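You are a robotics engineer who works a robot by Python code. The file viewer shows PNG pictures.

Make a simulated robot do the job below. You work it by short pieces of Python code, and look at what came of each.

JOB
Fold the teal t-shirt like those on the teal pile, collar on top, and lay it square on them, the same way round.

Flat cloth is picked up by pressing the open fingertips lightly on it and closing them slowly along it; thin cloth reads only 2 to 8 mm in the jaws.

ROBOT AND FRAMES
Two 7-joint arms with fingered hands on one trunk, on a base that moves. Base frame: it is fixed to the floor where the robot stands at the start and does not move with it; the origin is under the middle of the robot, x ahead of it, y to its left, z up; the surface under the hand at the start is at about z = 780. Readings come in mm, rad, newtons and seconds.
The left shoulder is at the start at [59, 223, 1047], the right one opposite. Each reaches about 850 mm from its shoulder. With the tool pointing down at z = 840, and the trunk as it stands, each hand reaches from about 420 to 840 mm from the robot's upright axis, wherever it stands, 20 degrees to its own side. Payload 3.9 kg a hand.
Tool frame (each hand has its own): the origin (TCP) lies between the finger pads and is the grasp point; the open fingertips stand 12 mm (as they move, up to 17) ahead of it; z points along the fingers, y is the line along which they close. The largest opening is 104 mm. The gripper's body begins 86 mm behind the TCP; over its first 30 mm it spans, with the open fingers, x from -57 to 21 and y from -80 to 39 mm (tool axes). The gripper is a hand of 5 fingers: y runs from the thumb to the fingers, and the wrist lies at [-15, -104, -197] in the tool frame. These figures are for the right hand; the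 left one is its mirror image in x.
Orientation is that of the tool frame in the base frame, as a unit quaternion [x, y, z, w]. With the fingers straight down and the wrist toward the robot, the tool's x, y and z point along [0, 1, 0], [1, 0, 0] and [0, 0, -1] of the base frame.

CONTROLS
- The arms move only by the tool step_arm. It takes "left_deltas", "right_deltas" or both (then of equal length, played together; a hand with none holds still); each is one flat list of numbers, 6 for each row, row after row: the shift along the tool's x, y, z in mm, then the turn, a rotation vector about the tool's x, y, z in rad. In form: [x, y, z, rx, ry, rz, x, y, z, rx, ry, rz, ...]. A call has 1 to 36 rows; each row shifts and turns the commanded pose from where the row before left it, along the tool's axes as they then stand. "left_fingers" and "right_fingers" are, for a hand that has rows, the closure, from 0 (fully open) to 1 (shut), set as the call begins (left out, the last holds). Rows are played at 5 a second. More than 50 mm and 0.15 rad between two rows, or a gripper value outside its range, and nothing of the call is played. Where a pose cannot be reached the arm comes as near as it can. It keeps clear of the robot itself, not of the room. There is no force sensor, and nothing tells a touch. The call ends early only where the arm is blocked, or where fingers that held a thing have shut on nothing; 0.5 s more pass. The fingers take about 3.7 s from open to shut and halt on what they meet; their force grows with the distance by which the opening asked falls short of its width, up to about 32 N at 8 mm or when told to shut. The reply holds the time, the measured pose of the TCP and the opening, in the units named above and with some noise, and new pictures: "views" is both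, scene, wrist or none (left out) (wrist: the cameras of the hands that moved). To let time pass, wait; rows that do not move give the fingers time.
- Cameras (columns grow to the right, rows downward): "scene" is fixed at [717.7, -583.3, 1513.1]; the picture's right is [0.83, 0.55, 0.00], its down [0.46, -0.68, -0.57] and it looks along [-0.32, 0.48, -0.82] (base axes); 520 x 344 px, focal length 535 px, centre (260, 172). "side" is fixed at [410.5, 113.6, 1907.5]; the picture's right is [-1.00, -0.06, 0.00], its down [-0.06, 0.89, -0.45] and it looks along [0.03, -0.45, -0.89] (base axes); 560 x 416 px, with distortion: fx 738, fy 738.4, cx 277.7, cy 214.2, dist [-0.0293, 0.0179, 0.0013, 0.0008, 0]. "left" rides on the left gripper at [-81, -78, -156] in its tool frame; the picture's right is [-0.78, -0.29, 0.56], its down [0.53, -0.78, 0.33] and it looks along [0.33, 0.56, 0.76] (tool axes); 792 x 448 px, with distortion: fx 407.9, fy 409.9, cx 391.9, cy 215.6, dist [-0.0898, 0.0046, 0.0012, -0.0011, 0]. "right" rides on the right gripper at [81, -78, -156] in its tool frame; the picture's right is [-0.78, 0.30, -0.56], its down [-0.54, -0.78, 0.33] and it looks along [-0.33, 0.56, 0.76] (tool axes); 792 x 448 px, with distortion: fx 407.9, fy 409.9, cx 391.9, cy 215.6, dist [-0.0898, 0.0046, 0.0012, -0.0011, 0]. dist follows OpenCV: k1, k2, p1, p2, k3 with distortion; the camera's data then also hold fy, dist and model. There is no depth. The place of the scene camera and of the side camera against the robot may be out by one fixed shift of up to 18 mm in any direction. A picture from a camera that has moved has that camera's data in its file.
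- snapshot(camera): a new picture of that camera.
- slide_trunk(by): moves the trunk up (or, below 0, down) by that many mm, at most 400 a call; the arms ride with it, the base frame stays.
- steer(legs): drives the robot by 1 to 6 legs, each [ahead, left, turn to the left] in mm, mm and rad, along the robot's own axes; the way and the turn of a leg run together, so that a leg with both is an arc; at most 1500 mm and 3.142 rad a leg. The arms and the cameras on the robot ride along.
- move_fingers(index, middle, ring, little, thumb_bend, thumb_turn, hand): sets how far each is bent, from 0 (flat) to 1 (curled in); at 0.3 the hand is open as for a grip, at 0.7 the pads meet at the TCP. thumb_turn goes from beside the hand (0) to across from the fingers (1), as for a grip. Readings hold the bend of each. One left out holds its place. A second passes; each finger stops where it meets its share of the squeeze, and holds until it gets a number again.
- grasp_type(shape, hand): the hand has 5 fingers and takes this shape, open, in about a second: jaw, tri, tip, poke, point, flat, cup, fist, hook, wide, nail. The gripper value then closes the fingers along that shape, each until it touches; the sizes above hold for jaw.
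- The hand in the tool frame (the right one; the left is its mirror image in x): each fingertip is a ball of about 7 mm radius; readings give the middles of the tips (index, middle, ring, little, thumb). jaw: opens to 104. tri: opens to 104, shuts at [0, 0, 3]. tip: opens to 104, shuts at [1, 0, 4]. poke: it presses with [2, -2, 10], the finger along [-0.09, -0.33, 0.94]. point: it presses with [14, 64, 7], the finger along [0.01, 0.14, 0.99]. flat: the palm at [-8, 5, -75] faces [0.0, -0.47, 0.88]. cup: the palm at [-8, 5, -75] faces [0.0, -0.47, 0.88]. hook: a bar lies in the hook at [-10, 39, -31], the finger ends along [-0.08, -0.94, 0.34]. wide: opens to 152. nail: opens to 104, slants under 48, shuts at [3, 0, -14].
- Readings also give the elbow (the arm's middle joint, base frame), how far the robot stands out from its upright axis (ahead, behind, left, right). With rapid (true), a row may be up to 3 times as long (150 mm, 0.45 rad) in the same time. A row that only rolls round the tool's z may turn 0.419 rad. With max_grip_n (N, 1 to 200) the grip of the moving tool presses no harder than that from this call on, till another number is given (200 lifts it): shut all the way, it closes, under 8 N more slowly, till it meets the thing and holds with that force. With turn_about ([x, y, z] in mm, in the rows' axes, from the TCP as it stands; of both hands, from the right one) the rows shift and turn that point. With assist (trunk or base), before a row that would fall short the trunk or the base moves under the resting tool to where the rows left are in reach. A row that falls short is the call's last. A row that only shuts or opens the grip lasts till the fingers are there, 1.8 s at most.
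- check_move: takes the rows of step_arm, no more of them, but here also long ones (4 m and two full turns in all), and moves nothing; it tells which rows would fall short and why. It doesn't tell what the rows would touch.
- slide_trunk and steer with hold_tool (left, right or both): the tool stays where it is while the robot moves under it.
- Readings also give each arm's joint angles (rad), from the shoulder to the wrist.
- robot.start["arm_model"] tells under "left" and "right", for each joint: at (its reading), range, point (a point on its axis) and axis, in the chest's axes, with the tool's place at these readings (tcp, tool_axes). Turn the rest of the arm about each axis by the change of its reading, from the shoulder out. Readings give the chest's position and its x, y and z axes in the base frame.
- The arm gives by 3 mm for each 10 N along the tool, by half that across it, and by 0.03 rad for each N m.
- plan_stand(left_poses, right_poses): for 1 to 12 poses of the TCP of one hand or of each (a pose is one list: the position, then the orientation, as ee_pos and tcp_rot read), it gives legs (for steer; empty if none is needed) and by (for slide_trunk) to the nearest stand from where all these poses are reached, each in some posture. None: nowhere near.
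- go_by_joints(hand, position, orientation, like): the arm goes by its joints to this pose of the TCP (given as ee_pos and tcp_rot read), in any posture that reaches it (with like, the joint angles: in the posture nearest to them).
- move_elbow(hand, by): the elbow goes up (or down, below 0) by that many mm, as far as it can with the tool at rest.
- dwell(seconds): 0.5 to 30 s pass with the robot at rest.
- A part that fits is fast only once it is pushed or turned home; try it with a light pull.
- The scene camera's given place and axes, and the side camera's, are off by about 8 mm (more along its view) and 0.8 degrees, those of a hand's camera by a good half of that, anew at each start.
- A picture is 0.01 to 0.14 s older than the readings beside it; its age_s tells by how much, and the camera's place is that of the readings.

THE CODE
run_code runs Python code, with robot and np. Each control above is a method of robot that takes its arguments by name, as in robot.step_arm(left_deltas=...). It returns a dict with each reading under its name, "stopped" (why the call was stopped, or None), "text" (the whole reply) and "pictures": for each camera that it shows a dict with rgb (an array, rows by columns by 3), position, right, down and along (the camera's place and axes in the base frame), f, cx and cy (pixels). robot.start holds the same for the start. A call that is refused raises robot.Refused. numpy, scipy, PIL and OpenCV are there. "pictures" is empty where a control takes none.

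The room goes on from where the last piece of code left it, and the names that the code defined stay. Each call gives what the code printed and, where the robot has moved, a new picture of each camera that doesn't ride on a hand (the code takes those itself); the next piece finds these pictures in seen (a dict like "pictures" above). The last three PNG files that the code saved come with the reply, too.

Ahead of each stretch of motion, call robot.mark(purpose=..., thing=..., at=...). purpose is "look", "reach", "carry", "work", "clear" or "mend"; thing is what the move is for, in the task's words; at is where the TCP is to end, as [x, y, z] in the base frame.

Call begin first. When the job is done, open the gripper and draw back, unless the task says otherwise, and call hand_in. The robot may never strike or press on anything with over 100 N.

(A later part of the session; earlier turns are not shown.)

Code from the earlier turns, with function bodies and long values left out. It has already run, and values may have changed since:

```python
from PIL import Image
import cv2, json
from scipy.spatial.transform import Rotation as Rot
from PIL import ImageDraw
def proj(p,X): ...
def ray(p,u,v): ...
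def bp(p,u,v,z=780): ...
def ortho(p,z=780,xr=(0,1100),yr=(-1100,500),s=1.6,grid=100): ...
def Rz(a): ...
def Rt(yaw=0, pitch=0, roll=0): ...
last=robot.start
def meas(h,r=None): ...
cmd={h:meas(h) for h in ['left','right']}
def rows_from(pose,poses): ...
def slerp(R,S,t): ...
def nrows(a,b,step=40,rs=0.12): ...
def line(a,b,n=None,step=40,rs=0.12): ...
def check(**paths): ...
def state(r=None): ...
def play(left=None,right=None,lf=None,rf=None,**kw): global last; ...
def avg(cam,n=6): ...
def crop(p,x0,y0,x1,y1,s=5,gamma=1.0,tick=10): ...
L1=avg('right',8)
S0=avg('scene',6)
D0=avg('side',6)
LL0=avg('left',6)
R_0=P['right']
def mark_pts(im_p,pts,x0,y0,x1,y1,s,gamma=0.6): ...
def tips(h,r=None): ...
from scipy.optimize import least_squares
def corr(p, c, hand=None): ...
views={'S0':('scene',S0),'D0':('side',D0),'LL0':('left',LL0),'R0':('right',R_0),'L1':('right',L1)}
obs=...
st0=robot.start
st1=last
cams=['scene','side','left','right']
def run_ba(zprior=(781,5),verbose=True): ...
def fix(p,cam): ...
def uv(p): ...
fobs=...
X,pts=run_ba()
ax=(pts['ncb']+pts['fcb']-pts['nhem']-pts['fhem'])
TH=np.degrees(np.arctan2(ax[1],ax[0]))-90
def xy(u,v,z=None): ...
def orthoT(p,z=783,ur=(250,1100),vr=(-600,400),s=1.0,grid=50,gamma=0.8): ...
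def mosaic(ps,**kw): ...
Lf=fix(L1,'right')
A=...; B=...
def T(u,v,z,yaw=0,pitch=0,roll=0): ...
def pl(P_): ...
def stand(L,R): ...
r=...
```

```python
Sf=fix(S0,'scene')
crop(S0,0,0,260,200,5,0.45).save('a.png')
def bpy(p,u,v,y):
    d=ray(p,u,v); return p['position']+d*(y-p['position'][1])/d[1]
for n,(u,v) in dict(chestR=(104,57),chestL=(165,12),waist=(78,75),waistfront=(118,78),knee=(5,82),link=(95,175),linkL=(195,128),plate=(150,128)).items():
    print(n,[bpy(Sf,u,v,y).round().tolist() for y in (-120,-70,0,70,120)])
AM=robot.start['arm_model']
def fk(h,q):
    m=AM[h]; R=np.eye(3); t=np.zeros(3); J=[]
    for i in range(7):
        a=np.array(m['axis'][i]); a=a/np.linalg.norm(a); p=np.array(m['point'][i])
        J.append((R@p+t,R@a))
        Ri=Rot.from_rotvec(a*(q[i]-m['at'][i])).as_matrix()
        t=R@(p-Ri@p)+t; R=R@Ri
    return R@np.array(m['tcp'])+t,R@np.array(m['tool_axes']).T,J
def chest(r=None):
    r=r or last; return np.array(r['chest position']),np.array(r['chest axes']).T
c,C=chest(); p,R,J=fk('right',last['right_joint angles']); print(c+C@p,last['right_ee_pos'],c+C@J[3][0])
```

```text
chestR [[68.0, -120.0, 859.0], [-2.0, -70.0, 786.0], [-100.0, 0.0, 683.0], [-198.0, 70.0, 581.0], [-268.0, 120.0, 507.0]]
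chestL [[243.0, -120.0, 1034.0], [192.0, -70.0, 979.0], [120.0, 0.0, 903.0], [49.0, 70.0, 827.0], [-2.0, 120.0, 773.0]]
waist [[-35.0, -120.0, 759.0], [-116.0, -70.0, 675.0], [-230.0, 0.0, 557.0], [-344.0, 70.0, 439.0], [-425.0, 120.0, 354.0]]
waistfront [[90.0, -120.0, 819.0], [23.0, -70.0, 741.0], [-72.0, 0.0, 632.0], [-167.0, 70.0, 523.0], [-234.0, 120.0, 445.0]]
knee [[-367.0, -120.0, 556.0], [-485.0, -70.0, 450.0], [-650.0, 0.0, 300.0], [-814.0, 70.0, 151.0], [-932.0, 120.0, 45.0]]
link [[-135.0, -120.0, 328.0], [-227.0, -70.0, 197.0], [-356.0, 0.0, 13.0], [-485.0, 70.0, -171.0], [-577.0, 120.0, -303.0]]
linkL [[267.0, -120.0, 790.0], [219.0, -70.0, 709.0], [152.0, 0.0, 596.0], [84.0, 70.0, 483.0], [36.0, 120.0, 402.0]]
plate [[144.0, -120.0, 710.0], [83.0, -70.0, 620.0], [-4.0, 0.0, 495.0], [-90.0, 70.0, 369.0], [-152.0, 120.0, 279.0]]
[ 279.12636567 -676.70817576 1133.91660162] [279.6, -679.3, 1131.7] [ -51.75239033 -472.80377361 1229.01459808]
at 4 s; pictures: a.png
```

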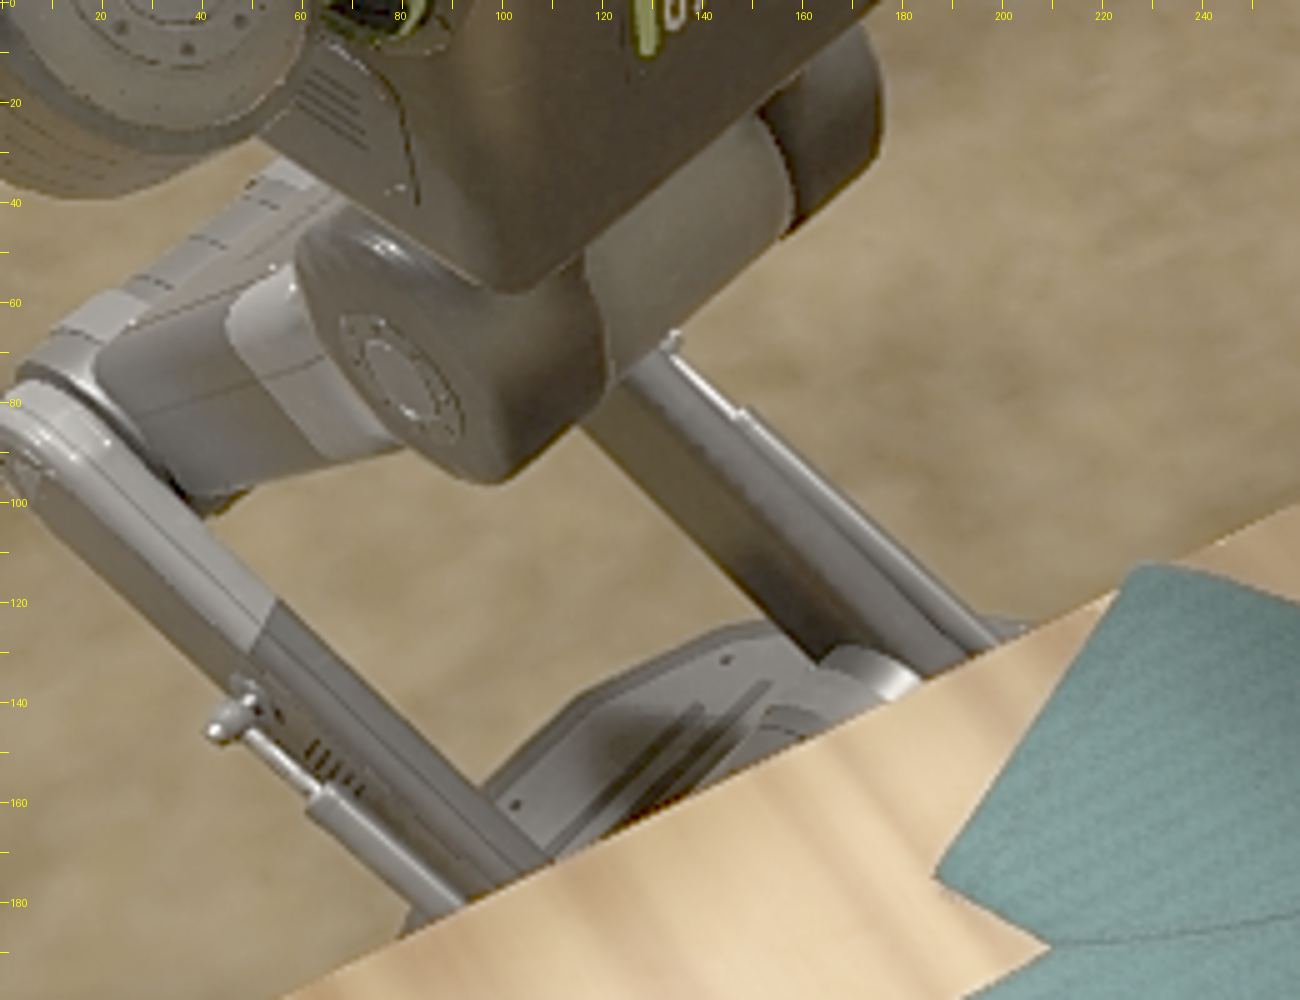

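```python
def basepose(r=None):
    r=r or last; x,y,h=r['robot x, y, heading']; return np.array([x,y,0.]),Rz(np.degrees(h))
def virt(P_,st):
    b,B=basepose(); s,S=xy(st[0],st[1],0),Rz(TH+st[2])
    return (b+B@S.T@(P_[0]-s),B@S.T@P_[1])
def ik(h,P_,q0,cC=None,w=1e-3):
    c,C=cC or chest(); pt=C.T@(P_[0]-c); Rt_=C.T@P_[1]
    lo,hi=np.array(AM[h]['range']).T
    def f(q):
        p,R,_=fk(h,q); return np.r_[(p-pt)/100,Rot.from_matrix(R@Rt_.T).as_rotvec()*2,w*10*(q-q0)]
    s=least_squares(f,np.clip(q0,lo+.021,hi-.021),bounds=(lo+.02,hi-.02),max_nfev=60)
    e=f(s.x); return s.x,np.linalg.norm(e[:3])*100,np.linalg.norm(e[3:6])/2
for us in [-60,-100,-140]:
    st=(us,-195,0)
    Lp=[T(340,45,900),T(340,45,797),T(270,45,830),T(430,45,970),T(600,45,810,0,-20)]
    Rp=[T(450,-440,900),T(450,-440,797),T(380,-440,820),T(430,-440,860),T(490,-440,810,0,-20)]
    print(us,check(left=[virt(p,st) for p in Lp],right=[virt(p,st) for p in Rp]))
```

```text
-60 left hand would fall short: row 3, 4 (row 3: joint 4 at its end (1 is at the shoulder); short by 66.0 mm and 0.0 rad; another posture of the arm reaches the last pose; with assist the robot looks for a place from which the rows are in reach)
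left fingertips at the last pose, as now bent (base frame): [[715.0, 235.0, 788.0], [716.0, 252.0, 787.0], [718.0, 269.0, 791.0], [721.0, 284.0, 809.0], [605.0, 241.0, 829.0]]
right fingertips at the last pose, as now bent (base frame): [[607.0, -239.0, 789.0], [607.0, -256.0, 787.0], [609.0, -273.0, 791.0], [613.0, -288.0, 810.0], [497.0, -245.0, 829.0]]
-100 left hand would fall short: row 3 (row 3: joint 4 at its end (1 is at the shoulder); short by 25.0 mm and 0.0 rad; another posture of the arm reaches the last pose; with assist the robot looks for a place from which the rows are in reach)
left fingertips at the last pose, as now bent (base frame): [[755.0, 235.0, 789.0], [756.0, 252.0, 787.0], [758.0, 269.0, 791.0], [761.0, 284.0, 810.0], [645.0, 241.0, 829.0]]
right fingertips at the last pose, as now bent (base frame): [[647.0, -238.0, 789.0], [647.0, -255.0, 787.0], [649.0, -272.0, 791.0], [653.0, -287.0, 810.0], [537.0, -245.0, 829.0]]
-140 left hand would fall short: row 5 (row 5: the arm is stretched; short by 20.0 mm and 0.035 rad; the last pose is in reach with the trunk moved by -50.0 mm; with assist the robot looks for a place from which the rows are in reach)
left fingertips at the last pose, as now bent (base frame): [[795.0, 236.0, 789.0], [796.0, 253.0, 787.0], [798.0, 270.0, 791.0], [801.0, 285.0, 810.0], [685.0, 241.0, 829.0]]
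right fingertips at the last pose, as now bent (base frame): [[686.0, -238.0, 789.0], [687.0, -255.0, 787.0], [689.0, -272.0, 791.0], [693.0, -287.0, 810.0], [577.0, -245.0, 829.0]]
at 4 s; pictures: scene, side
```

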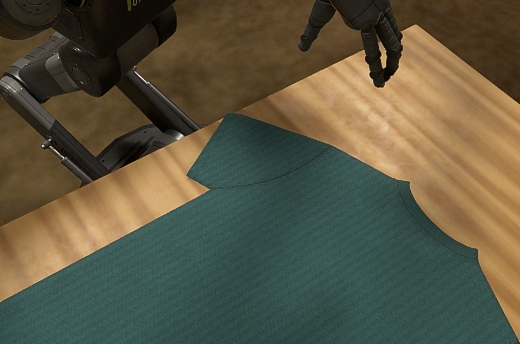

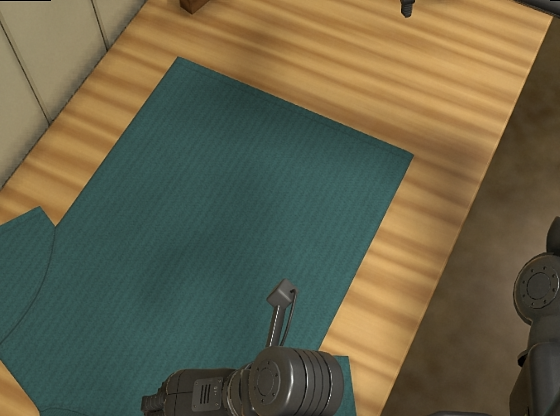

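```python
def leg_to(us,vs,hd):
    b,B=basepose(); d=(B.T@(xy(us,vs,0)-b))[:2]
    th=np.radians(TH+hd)-last['robot x, y, heading'][2]
    if abs(th)<1e-4: return [float(d[0]),float(d[1]),0.0]
    V=np.array([[np.sin(th),-(1-np.cos(th))],[1-np.cos(th),np.sin(th)]])/th
    a=np.linalg.solve(V,d); return [float(a[0]),float(a[1]),float(th)]
def resync(r):
    global last
    last=r
    for h in ['left','right']: cmd[h]=meas(h,r)
def where():
    x,y,h=last['robot x, y, heading']; print('stand',uv([x,y]).round(1),round(np.degrees(h)-TH,2),'| L',uv(last['left_ee_pos']).round(1),last['left_ee_pos'][2],'| R',uv(last['right_ee_pos']).round(1),last['right_ee_pos'][2])
lg=leg_to(-90,-195,0); print(lg)
robot.mark(purpose='reach',thing='the near sleeve and hem corner of the teal t-shirt',at=xy(340,45,797).tolist())
r=robot.steer(legs=[lg]); resync(r); print(r['stopped']); where()
r=robot.slide_trunk(by=110); resync(r); print(r['text']); where()
```

```text
[-130.9748270595511, -173.40056275191785, -0.40256415269732554]
None
stand [ -96.3 -193.7] 0.61 | L [ 408.3 -253.6] 1025.9 | R [ 193.  -872.5] 1131.6
time: 7.8
left_ee_pos: [277.4, -393.3, 1135.5]
left_tcp_rot: [0.831, 0.556, 0.0, -0.003]
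left_gripper_width: 103.6
left_shape: jaw
left_bend: [0.3, 0.3, 0.3, 0.3, 0.3, 0.97]
left_fingertips: [[-5.6, 58.0, 3.4], [11.0, 58.8, 4.0], [28.6, 59.8, 0.1], [43.3, 56.8, -18.1], [0.9, -58.5, 1.7]]
left_joint angles: [1.648, 0.038, -1.065, 1.503, 0.885, -1.916, 1.18]
left_elbow: [246.0, -78.0, 1187.0]
right_ee_pos: [-162.8, -879.3, 1240.4]
right_tcp_rot: [0.991, -0.089, -0.009, 0.101]
right_gripper_width: 103.6
right_shape: jaw
right_bend: [0.3, 0.3, 0.3, 0.3, 0.3, 0.97]
right_fingertips: [[5.8, 58.3, 3.1], [-11.1, 59.4, 3.6], [-28.1, 59.3, 0.0], [-43.1, 56.8, -18.7], [0.3, -59.3, 2.1]]
right_joint angles: [0.682, 1.99, -0.188, 1.667, 1.147, -1.707, 1.122]
right_elbow: [-397.0, -615.0, 1283.0]
trunk travel left (down, up): [-282.0, 110.0]
robot x, y, heading: [-164.2, -140.8, -0.39]
stands out: [580.0, 380.0, 290.0, 750.0]
chest position: [-177.7, -142.2, 1167.8]
chest axes: [[0.9231, -0.3819, -0.045], [0.3824, 0.924, 0.003], [0.0404, -0.0199, 0.999]]
stand [ -96.3 -193.7] 0.61 | L [ 408.8 -254. ] 1135.5 | R [ 193.  -873.2] 1240.4
at 8 s; pictures: scene, side
```

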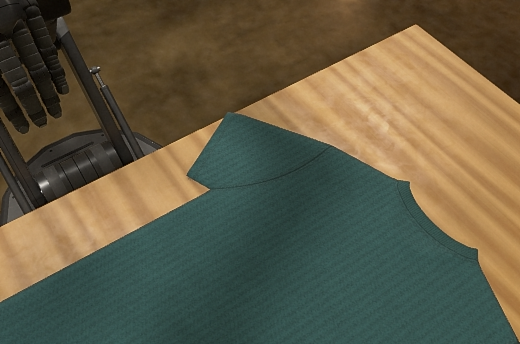

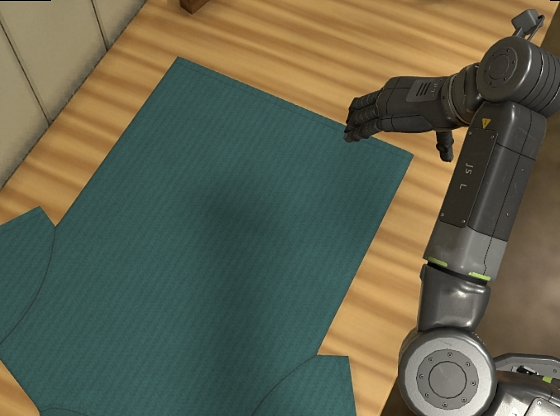

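```python
L2=avg('right',8); LL2=avg('left',6); D2=avg('side',4); S2=avg('scene',4); st2=last
crop(L2,0,0,792,448,2,0.7,20).save('a.png'); crop(LL2,0,0,792,448,2,0.7,20).save('b.png')
```

```text
at 8 s; pictures: a.png, b.png
```

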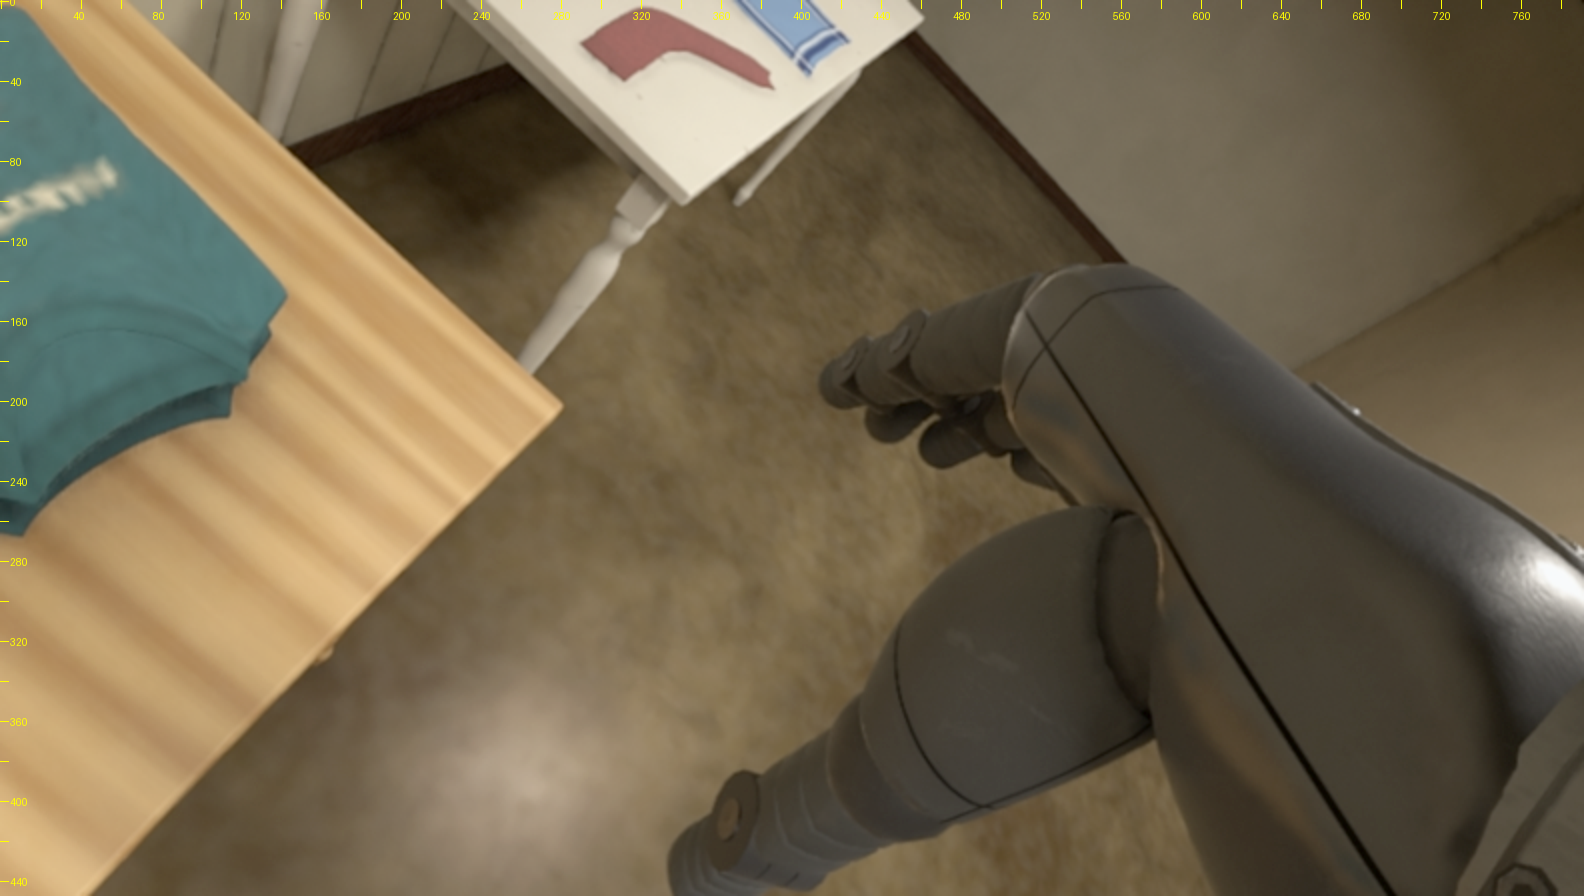

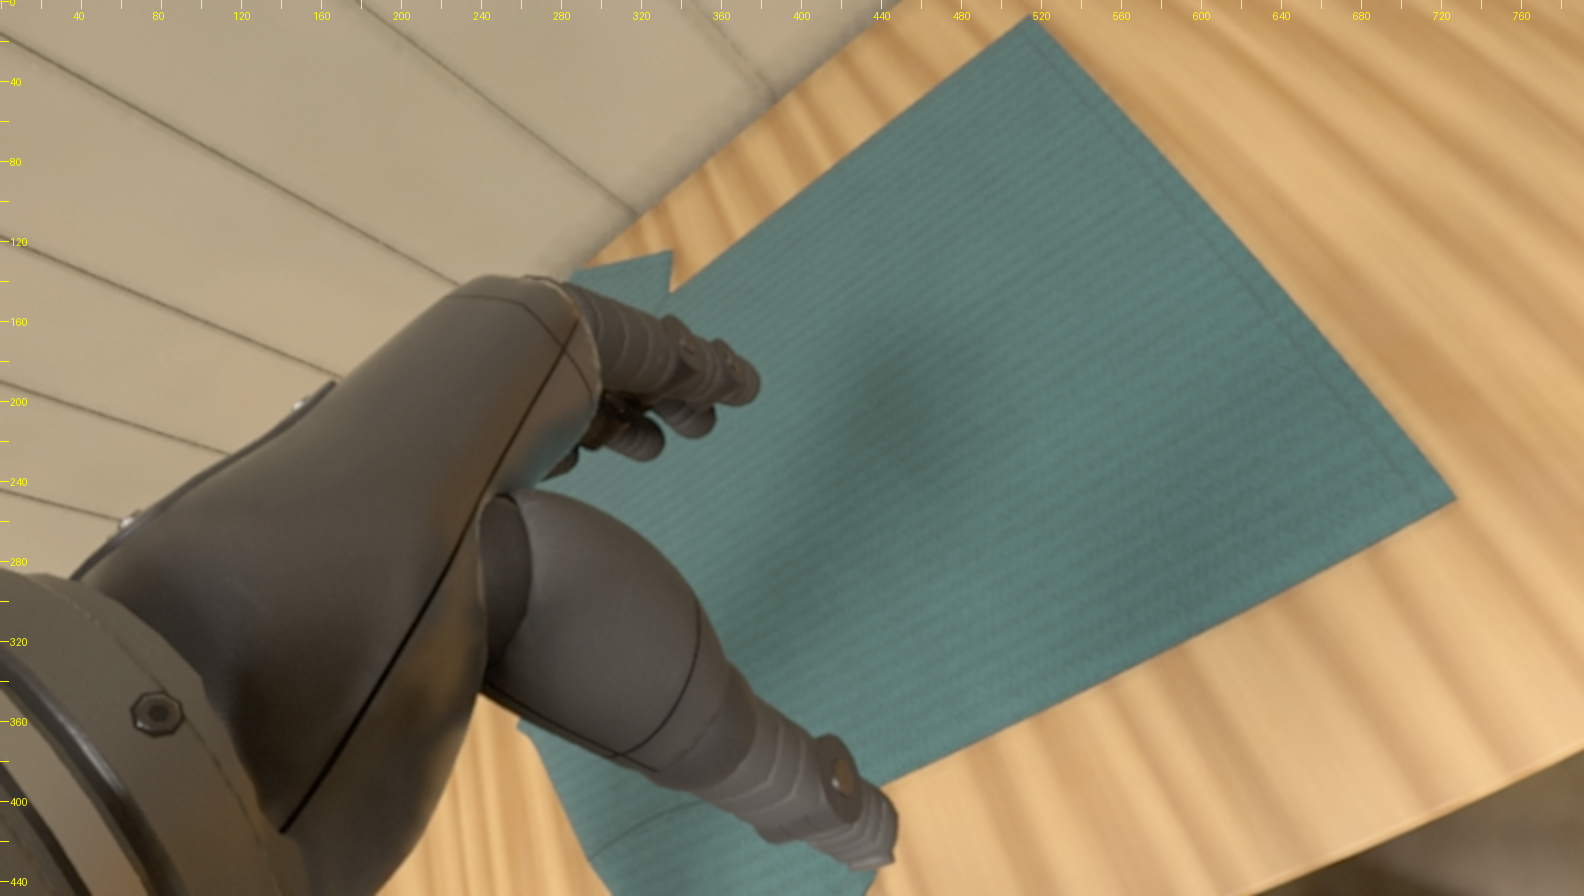

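```python
views.update({'L2':('right',L2),'LL2':('left',LL2),'D2':('side',D2)})
obs+=[('LL2','fhem',514.5,6.5),('LL2','nhem',727.5,248.5),('LL2','fapit',333.5,146.5),('LL2','fslow',335,124.5),('LL2','nsh',294,429.5),('LL2','nct',258,362),('D2','napit',317,354.5)]
X,pts=run_ba()
for n,p in pts.items(): print(n,uv(p).round(1),end='; ')
def tri(lst):
    A=np.zeros((3,3)); b=np.zeros(3); rs=[]
    for p,u,v in lst:
        d=ray(p,u,v); M=np.eye(3)-np.outer(d,d); A+=M; b+=M@p['position']; rs.append((M,p['position']))
    x=np.linalg.solve(A,b); return np.r_[uv(x),x[2]].round(1),[round(np.linalg.norm(M@(x-o)),1) for M,o in rs]
a,b=fix(L1,'right'),fix(L2,'right'); print()
for n,p,q in [('top R',(482.5,272),(123,189)),('low R',(466.5,282),(115,207.5)),('top L',(442,299),(20,251)),('low L',(423,309),(11,267)),('corner',(492,246),(143.5,147))]:
    print(n,tri([(a,*p),(b,*q)]))
crop(L2,0,0,170,290,4,0.6).save('a.png')
i1=orthoT(a,z=818,ur=(380,880),vr=(-1250,-780),s=0.7,gamma=0.6); i2=orthoT(b,z=818,ur=(380,880),vr=(-1250,-780),s=0.7,gamma=0.6)
W=Image.new('RGB',(i1.width*2,i1.height)); W.paste(i1,(0,0)); W.paste(i2,(i1.width,0)); W.save('b.png')
```

```text
z 781.8 +- 2.6 shift [-7.1  8.1 14. ] tipoff [ 0.3  1.1 -1.  -0.6 -1.2  1.4] cost 18.993501466536912
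scene [-1.1 -1.8 -1.7] [ 0.6  -0.02  0.2 ]
side [ 0.4  0.8 -9.6] [-0.09 -0.08 -0.43]
left [ 2.5 -0.8 -7.5] [-0.12  0.36 -0.26]
right [-3.7 -1.3  2.5] [-0.12 -0.32 -0.27]
[ 0.2 -0.9 -0.6  1.1  1.2 -0.4  0.2  0.2 -0.2 -0.1 -0.1 -0.  -0.4  0.
 -0.  -0.  -0.7 -0.4 -0.1 -0.2  0.3 -0.6 -0.1 -0.   1.  -0.1 -0.3  0.4
 -0.2 -0.2  0.  -0.1 -0.1  0.3 -0.8  0.2  0.5 -0.2  0.3 -0.2  0.6  0.1
  0.8  0.5 -0.3 -0.7 -0.1  0.  -0.8  0.2  0.1  0.5 -0.1 -0.4 -0.5 -0.4
 -0.   0.1  0.4 -0.3  1.4 -0.4 -0.5  0.5 -0.1  1.6 -0.4  0.1  0.2  0.2
  0.2 -0.9 -0.   0.1 -0.5  0.4  0.4  0.4  0.6 -0.1 -0.6  0.3 -0.4 -0.6
 -0.1  0.1  0.4 -0.4 -0.3  0.   0.4  0.5  0.2 -0.3 -0.9  0.1  0.  -0.4
 -0.2  0.1  0.8  0.3]
blk [ 942.7 -570.3]; fapit [914.5 -48. ]; fcb [754.7 224.9]; fct [740.9 239.9]; fhem [ 913.5 -464.2]; fsh [875.1 178.6]; fslow [962.8 -68.5]; napit [412.8 -49. ]; ncb [574.2 224.5]; nct [588.2 239.4]; nhem [ 416.  -464.4]; nsh [453.1 178.5]; nslow [367.9 -70.4]; 
top R (array([  450. , -1048.6,   824.7]), [np.float64(0.4), np.float64(0.4)])
low R (array([  448.2, -1040.1,   785.9]), [np.float64(0.9), np.float64(0.9)])
top L (array([ 458.4, -904.6,  823.3]), [np.float64(1.7), np.float64(1.7)])
low L (array([ 460.9, -893.7,  786.5]), [np.float64(0.2), np.float64(0.2)])
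corner (array([  480.2, -1111.7,   837.3]), [np.float64(0.9), np.float64(0.9)])
at 8 s; pictures: a.png, b.png
```

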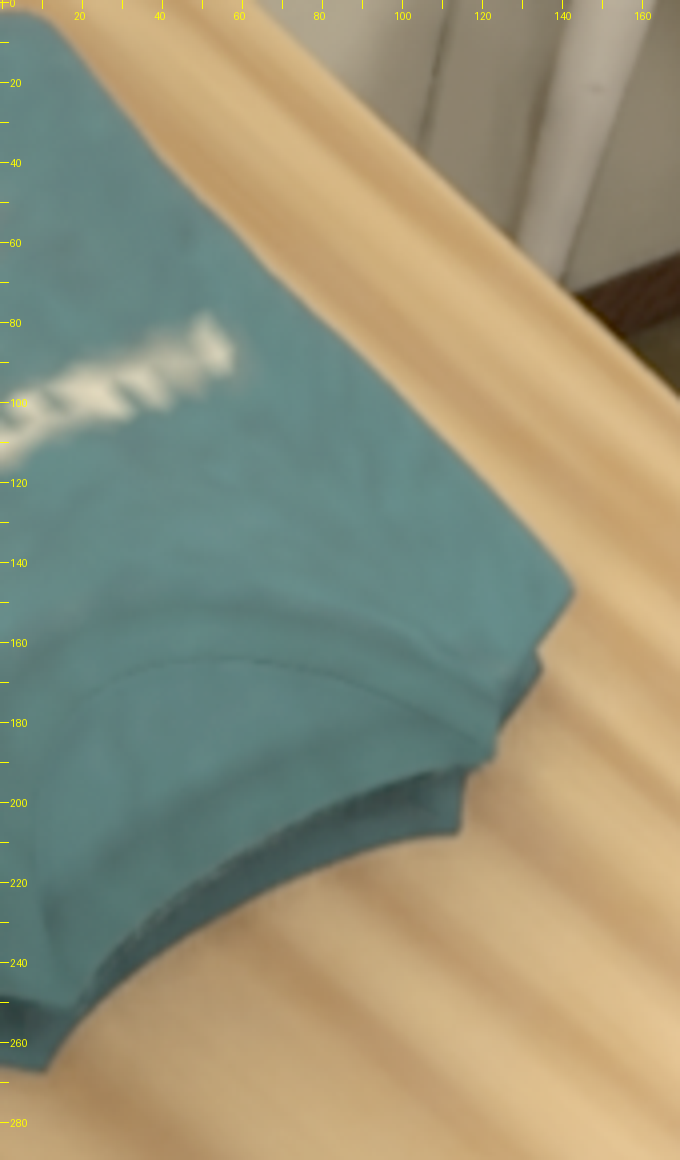

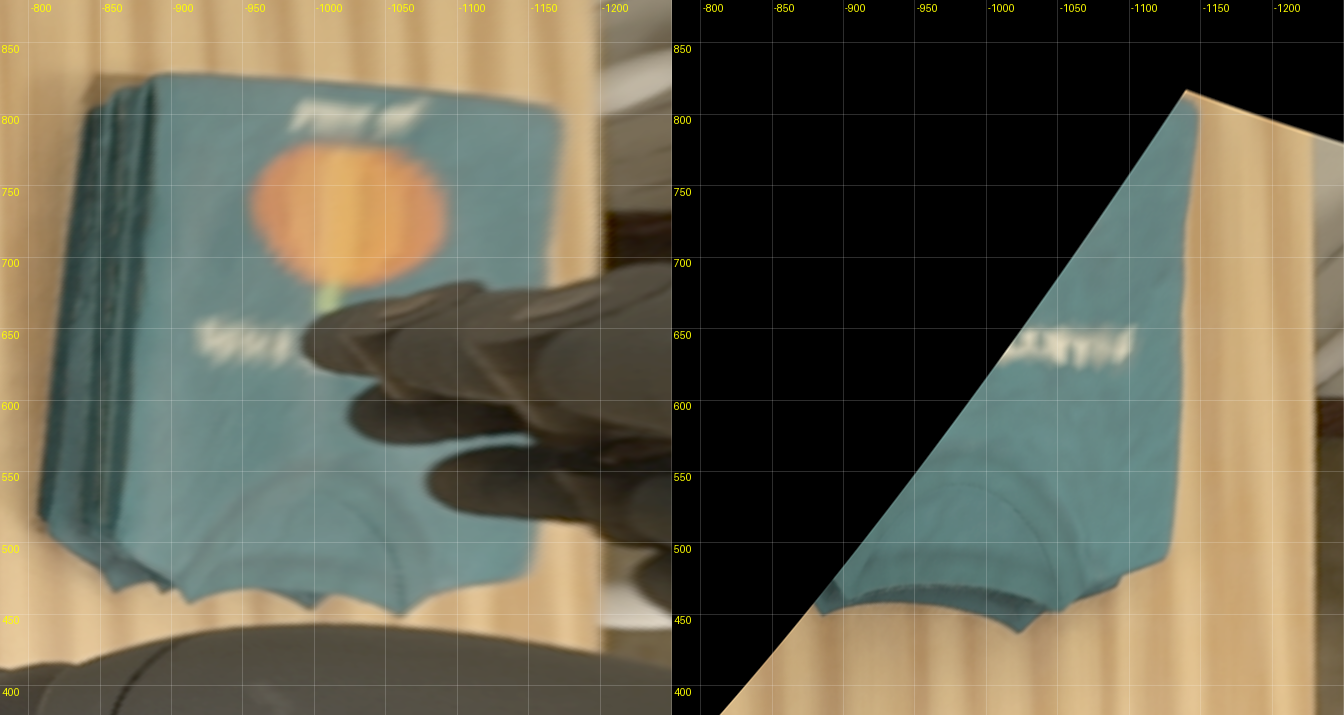

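```python
def ease(a,b,n):
    ts=[(1-np.cos(np.pi*k/n))/2*0.6+0.4*k/n for k in range(1,n+1)]
    return [(a[0]+(np.asarray(b[0])-a[0])*t,slerp(a[1],b[1],t)) for t in ts]
gl=T(338,44,850); gr=T(451,-440,850)
n=19
pL=ease(cmd['left'],gl,n); pR=ease(cmd['right'],gr,n)
t=check(left=pL,right=pR); print(t)
print(check(left=[gl,T(338,44,797),T(260,44,830),T(430,45,970),T(600,45,810,0,-20)],right=[gr,T(450,-440,797),T(380,-440,820),T(430,-440,860),T(490,-440,810,0,-20)]))
if t.startswith('every'):
    robot.mark(purpose='reach',thing='the near sleeve and hem corner of the teal t-shirt',at=xy(338,44,797).tolist())
    r=play(left=pL,right=pR,lf=0.58,rf=0.58); state(); print(r['left_fingertips'],r['right_fingertips'],r['left_bend'])
    A3=avg('left',4); B3=avg('right',4); st3=last
    crop(A3,0,0,792,448,2,0.7,20).save('a.png'); crop(B3,0,0,792,448,2,0.7,20).save('b.png')
```

```text
every row is in reach
left fingertips at the last pose, as now bent (base frame): [[380.0, -120.0, 847.0], [388.0, -104.0, 846.0], [395.0, -89.0, 850.0], [398.0, -74.0, 869.0], [275.0, -68.0, 848.0]]
right fingertips at the last pose, as now bent (base frame): [[299.0, -600.0, 847.0], [293.0, -616.0, 846.0], [287.0, -632.0, 850.0], [279.0, -645.0, 869.0], [189.0, -560.0, 847.0]]
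left hand would fall short: row 5 (row 5: the arm is stretched; short by 20.0 mm and 0.035 rad; the last pose is in reach with the trunk moved by -150.0 mm; with assist the robot looks for a place from which the rows are in reach)
left fingertips at the last pose, as now bent (base frame): [[617.0, -220.0, 789.0], [625.0, -204.0, 788.0], [633.0, -189.0, 791.0], [643.0, -177.0, 810.0], [519.0, -171.0, 829.0]]
right fingertips at the last pose, as now bent (base frame): [[331.0, -614.0, 787.0], [325.0, -630.0, 786.0], [320.0, -646.0, 789.0], [318.0, -662.0, 808.0], [228.0, -577.0, 828.0]]
left [329.3 -91.7 849.8] err [ 0.9 -0.4 -0.2] rot err 0.002 w 42.4 elbow [186.0, 259.0, 1085.0] q [1.079, 1.105, -1.377, 2.18, 0.607, -1.189, 1.211]
right [ 243.5 -583.1  850. ] err [-0.2 -2.1  0. ] rot err 0.007 w 43.6 elbow [-147.0, -621.0, 983.0] q [0.74, 0.742, -0.717, 1.768, 0.583, -1.318, 0.684]
t 12.7 base [-164.1, -140.8, -0.39] chest [-176.0, -139.0, 1167.1] [-282.0, 110.0] stopped None
[[-5.5, 28.9, 3.8], [11.3, 28.8, 3.8], [27.0, 28.8, -0.1], [42.4, 30.9, -12.1], [-0.2, -29.0, 3.5]] [[6.3, 29.1, 4.1], [-11.2, 29.0, 4.5], [-27.1, 28.8, 0.1], [-43.2, 32.9, -12.2], [-0.6, -30.1, 2.9]] [0.53, 0.53, 0.53, 0.53, 0.54, 1.0]
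at 13 s; pictures: scene, side, a.png, b.png
```

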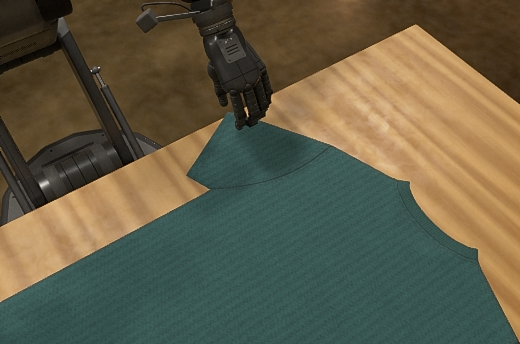

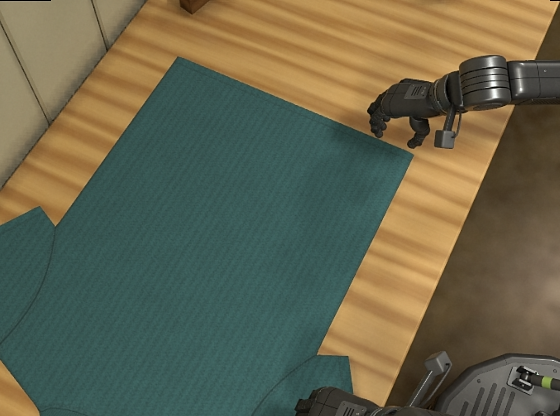

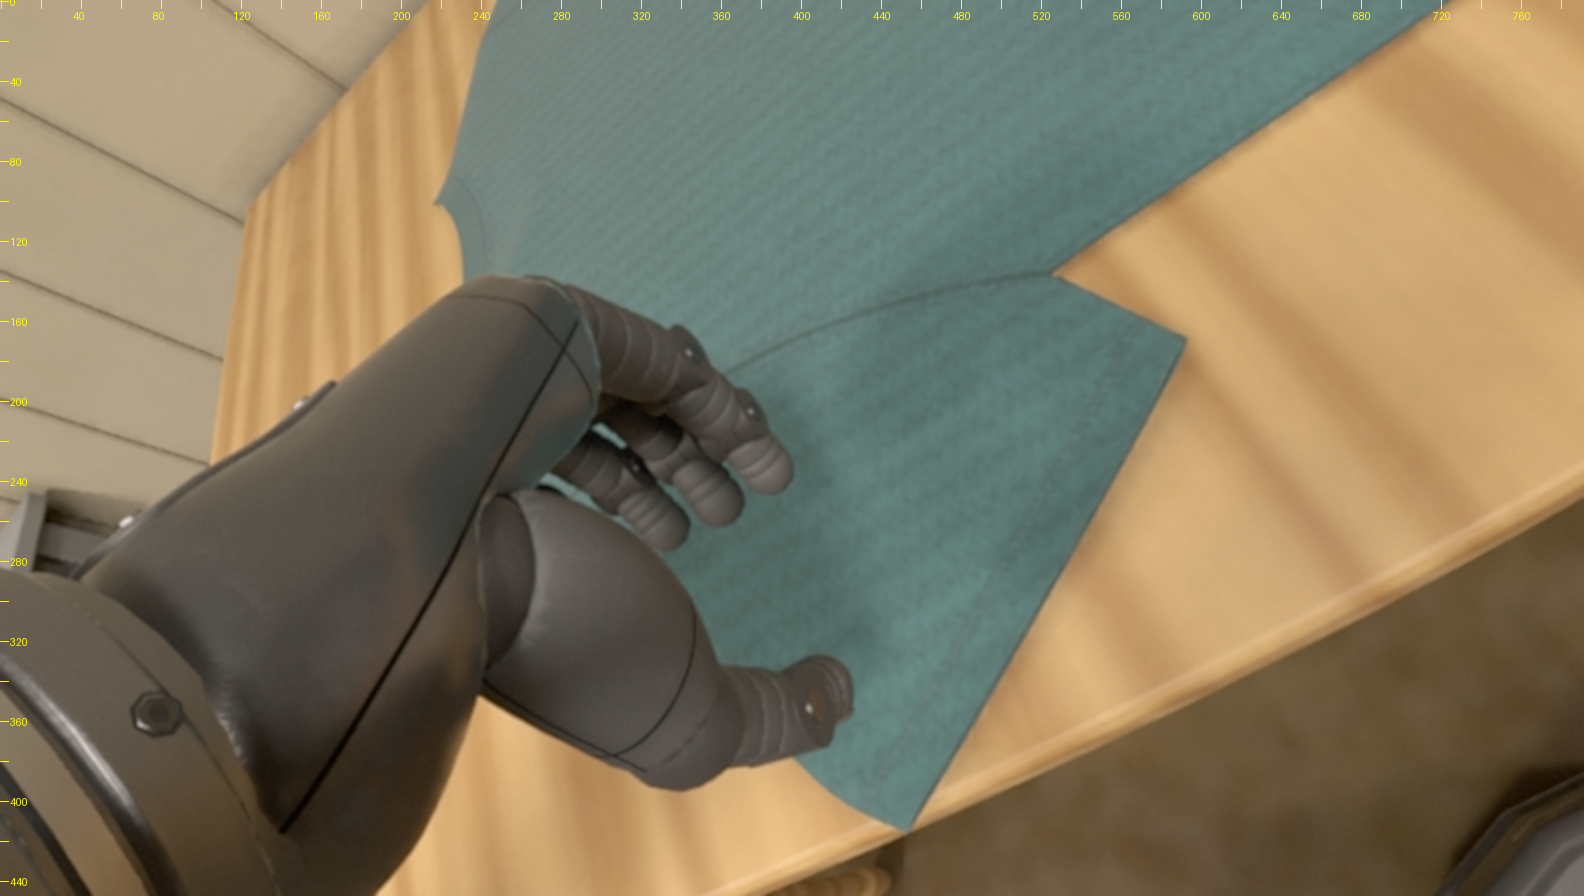

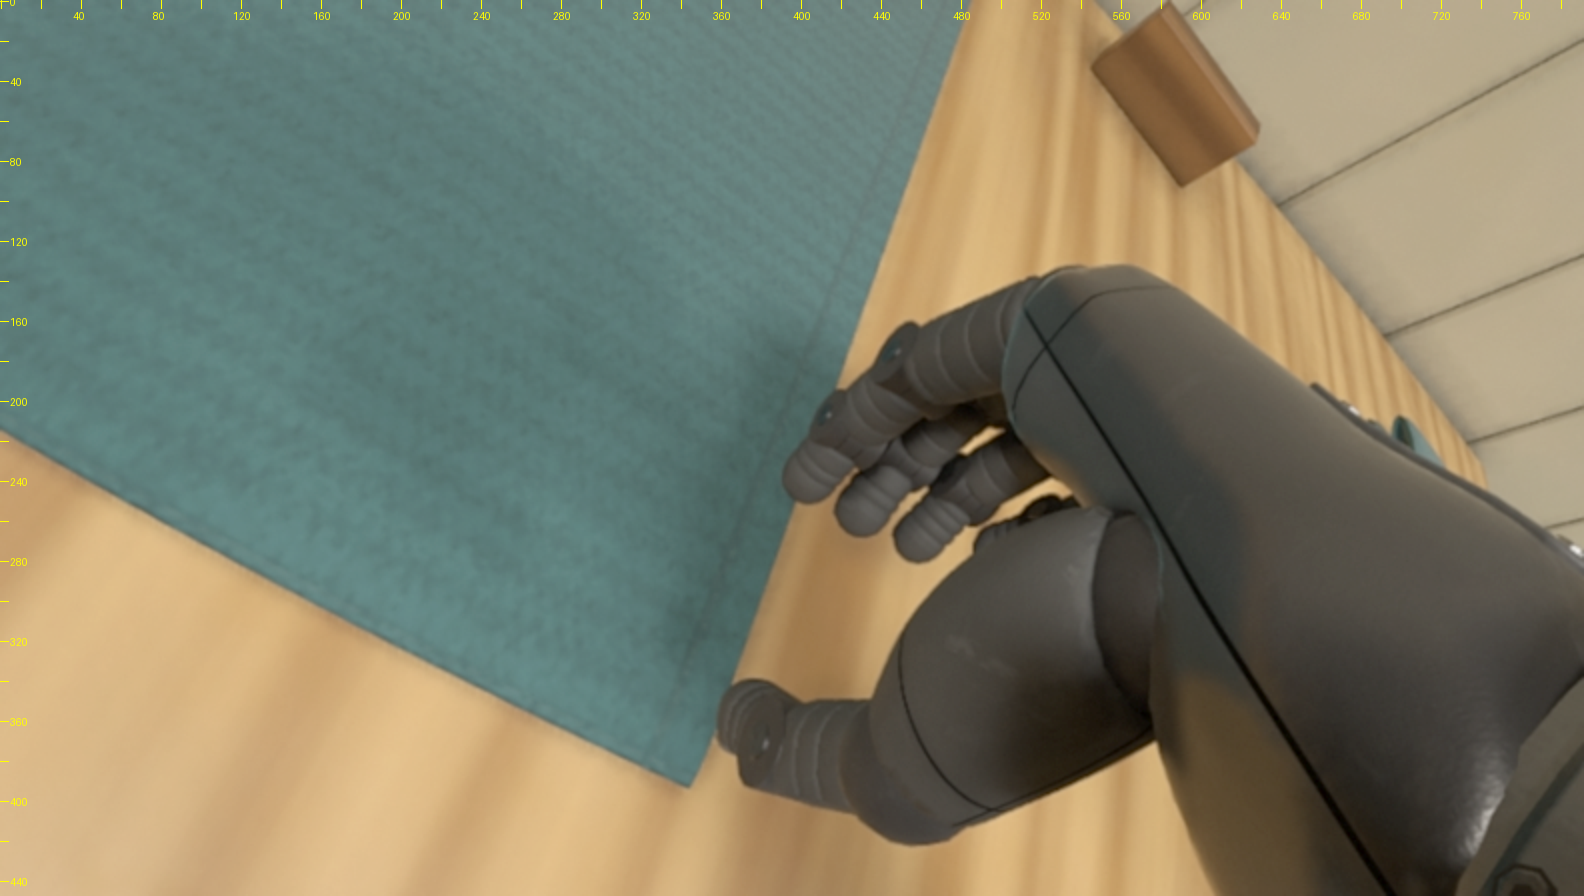

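```python
views.update({'A3':('left',A3),'B3':('right',B3)})
obs+=[('A3','napit',525,136),('A3','nslow',592.5,168.5),('A3','fct',215.5,101.5),('B3','nhem',344,393),('B3','blk',544.5,33)]
fobs+=[('A3','left',st3,0,383,233),('A3','left',st3,1,359,249.5),('A3','left',st3,2,332,262),('B3','right',st3,0,403.5,237.5),('B3','right',st3,1,430,254.5),('B3','right',st3,2,458.5,267.5)]
X,pts=run_ba(zprior=(782,5))
for n,p in pts.items(): print(n,uv(p).round(1),end='; ')
for h,p in [('left',A3),('right',B3)]:
    pp,R=meas(h); print(R.T@(p['position']-pp))
print(uv(bp(fix(A3,'left'),453,415,782)))
def showT(p,hands=('left','right'),**kw):
    im=orthoT(p,**kw); d=ImageDraw.Draw(im); s=kw['s']
    for h in hands:
        for t in tips(h):
            u,v=uv(t); c=((kw['vr'][1]-v)/s,(kw['ur'][1]-u)/s); rr=7/s
            d.ellipse([c[0]-rr,c[1]-rr,c[0]+rr,c[1]+rr],outline='red')
    return im
def side_by_side(*ims):
    W=Image.new('RGB',(sum(i.width+5 for i in ims),max(i.height for i in ims))); x=0
    for i in ims: W.paste(i,(x,0)); x+=i.width+5
    return W
side_by_side(showT(fix(A3,'left'),z=X[27],ur=(250,550),vr=(-120,180),s=0.5),showT(fix(B3,'right'),z=X[27],ur=(330,630),vr=(-560,-260),s=0.5)).save('a.png')
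```

```text
z 783.5 +- 2.1 shift [-7.1  9.1 12.8] tipoff [ 0.9  0.5 -1.3 -0.2 -1.3  1.5] cost 22.464643973344252
scene [-1.7 -2.3 -1.6] [ 0.62 -0.07  0.21]
side [-0.3  1.2 -8.2] [ 0.02 -0.   -0.43]
left [ 2.8 -0.8 -8.5] [-0.14  0.37 -0.27]
right [-4.3 -1.5  3. ] [-0.14 -0.29 -0.25]
[-0.1 -0.7 -0.3  1.2  1.1 -0.5  0.1  0.1 -0.1 -0.1 -0.1 -0.1 -0.4 -0.
  0.   0.  -0.6 -0.4 -0.  -0.3  0.4 -0.6 -0.  -0.1  1.1  0.1  0.1  0.
 -0.3 -0.3  0.6 -0.2  0.   0.3 -0.6  0.3  0.1 -0.2  0.2 -0.1  0.4  0.2
  0.7  0.9 -0.6 -1.1  0.  -0.1 -0.6  0.1  0.2  0.7  0.  -0.4 -0.7 -0.5
  0.1  0.4  0.2 -0.3  1.3 -0.4 -0.9  0.1 -0.4  1.3 -0.4 -0.2 -0.4  0.7
  0.4 -0.1  0.1  0.2  0.1 -0.3 -0.2  0.1  0.3  0.4  0.3 -0.6  0.2  0.4
 -0.3  1.1  0.7  0.4  0.9 -0.1 -0.3  0.3 -0.4 -1.2 -0.   0.3  0.6 -0.2
 -0.2  0.2  0.4  0.6 -0.1 -0.3 -0.9 -0.  -0.  -0.4 -0.2  0.   0.7  0.3
 -0.5  0.1 -0.6 -0.   0.   0.   0.2 -1.  -0.3 -0.1 -0.6  0.4]
blk [ 941.3 -570.1]; fapit [912.4 -48.9]; fcb [753.3 223.4]; fct [739.7 238.5]; fhem [ 912.  -464.3]; fsh [873.3 177.5]; fslow [960.5 -69.3]; napit [412.7 -49.9]; ncb [573.3 223.2]; nct [587.3 237.9]; nhem [ 414.9 -464.6]; nsh [452.4 177.1]; nslow [368.2 -70.6]; [ -80.67026316  -77.79058066 -155.9409959 ]
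[  81.05100927  -77.21315011 -155.95856291]
[282.91202024  65.14039403]
at 13 s; pictures: a.png
```

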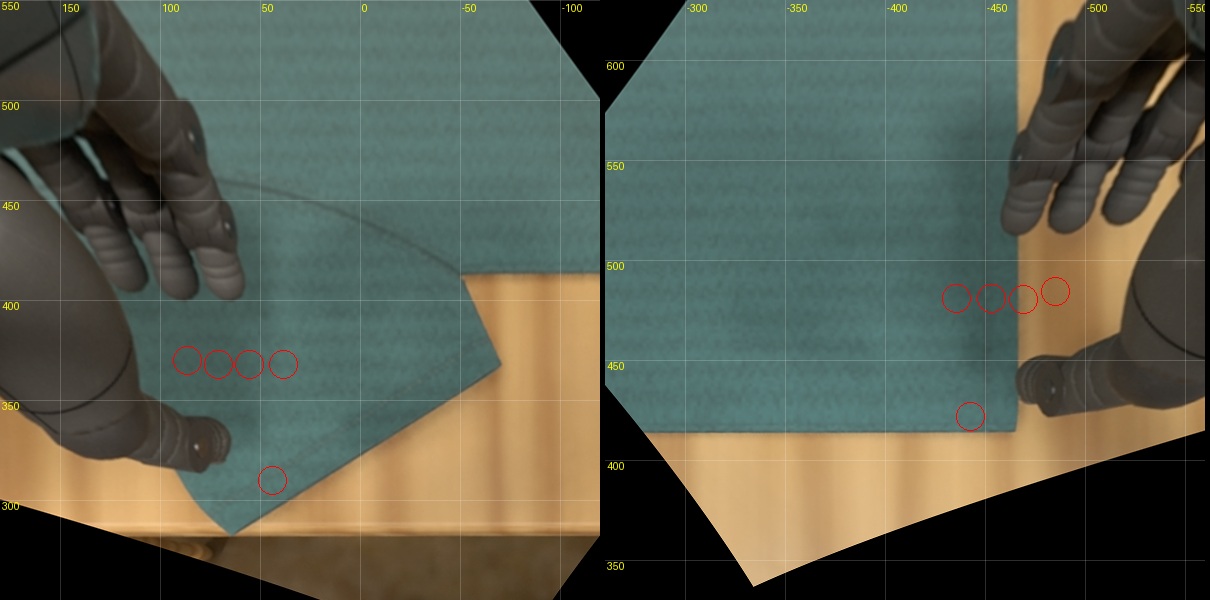

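```python
def rd(n=5):
    rs=[robot.snapshot(camera='scene') for _ in range(1)]
    return rs[-1]
print(rd().keys())
zs=[828,812,802,796,793]
r=play(left=[T(337,44,z) for z in zs],right=[T(450,-438,z) for z in zs]); state(); print(r['left_fingertips'],r['right_fingertips'],r['left_bend'],r['right_bend'])
def both(name='a.png',x=(250,560),y=(130,448),s=2):
    global A,B
    A=avg('left',3); B=avg('right',3)
    side_by_side(crop(A,x[0],y[0],x[1],y[1],s,0.7,20),crop(B,785-x[1],y[0],785-x[0],y[1],s,0.7,20)).save(name)
both()
```

```text
dict_keys(['stopped', 'text', 'taken', 'pictures'])
left [328.1 -91.2 794. ] err [ 0.6 -0.3  1. ] rot err 0.003 w 42.8 elbow [185.0, 253.1, 1065.0] q [0.995, 1.066, -1.45, 2.093, 0.463, -1.089, 1.276]
right [ 243.6 -581.5  793.1] err [ 0.  -2.7  0.1] rot err 0.008 w 43.6 elbow [-155.0, -612.0, 966.0] q [0.668, 0.721, -0.766, 1.688, 0.508, -1.182, 0.707]
t 14.7 base [-164.1, -140.8, -0.39] chest [-176.4, -138.8, 1166.4] [-282.0, 110.0] stopped None
[[-5.5, 28.9, 3.8], [11.3, 28.8, 3.8], [27.0, 28.8, -0.1], [42.4, 30.9, -12.1], [-0.3, -29.7, 2.7]] [[5.8, 28.3, 3.8], [-11.2, 29.0, 4.5], [-27.1, 28.8, 0.1], [-43.2, 32.9, -12.2], [-0.6, -30.1, 2.9]] [0.53, 0.53, 0.53, 0.53, 0.54, 1.0] [0.54, 0.54, 0.53, 0.53, 0.53, 1.0]
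at 15 s; pictures: scene, side, a.png
```

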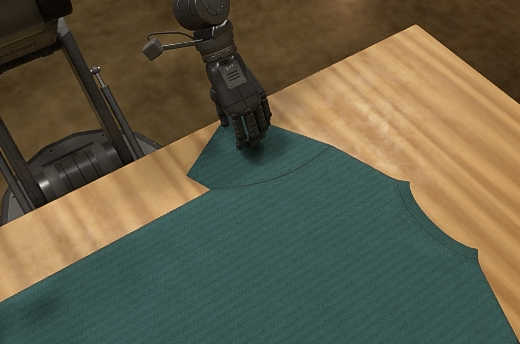

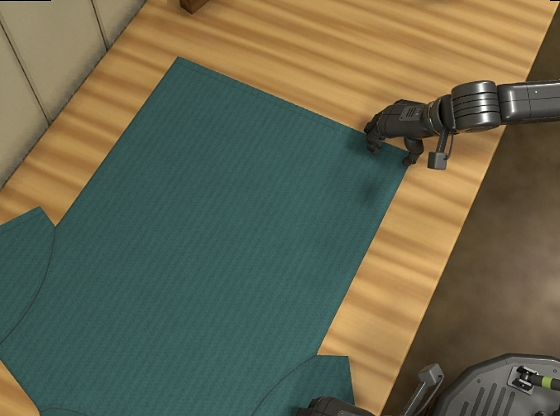

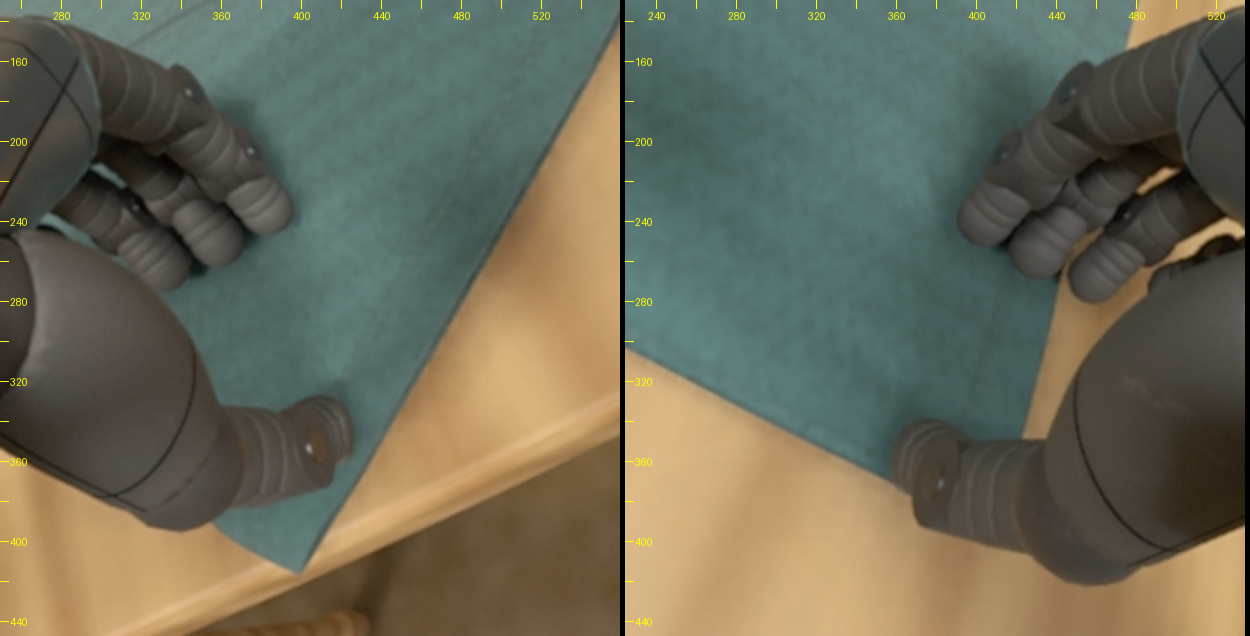

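```python
r=play(left=[T(337,44,790)],right=[T(450,-438,790)]); state(); print(r['left_fingertips'],r['right_fingertips'],r['left_bend'],r['right_bend'])
both()
```

```text
left [328.  -91.4 793.6] err [ 0.5 -0.5  3.6] rot err 0.005 w 43.4 elbow [185.0, 253.0, 1064.0] q [0.993, 1.065, -1.449, 2.093, 0.457, -1.089, 1.278]
right [ 243.5 -581.5  792.8] err [-0.1 -2.7  2.8] rot err 0.014 w 43.6 elbow [-156.0, -611.0, 966.0] q [0.665, 0.721, -0.764, 1.688, 0.501, -1.176, 0.709]
t 15.4 base [-164.1, -140.8, -0.39] chest [-176.9, -138.6, 1166.5] [-282.0, 110.0] stopped None
[[-5.5, 28.9, 3.8], [11.3, 28.8, 3.8], [27.0, 28.8, -0.1], [42.4, 30.9, -12.1], [-0.3, -29.7, 2.7]] [[5.6, 29.1, 4.1], [-11.2, 29.0, 4.5], [-27.1, 28.8, 0.1], [-43.2, 32.9, -12.2], [0.1, -28.9, 3.1]] [0.53, 0.53, 0.53, 0.53, 0.53, 1.0] [0.54, 0.54, 0.53, 0.53, 0.53, 1.0]
at 15 s; pictures: scene, side, a.png
```

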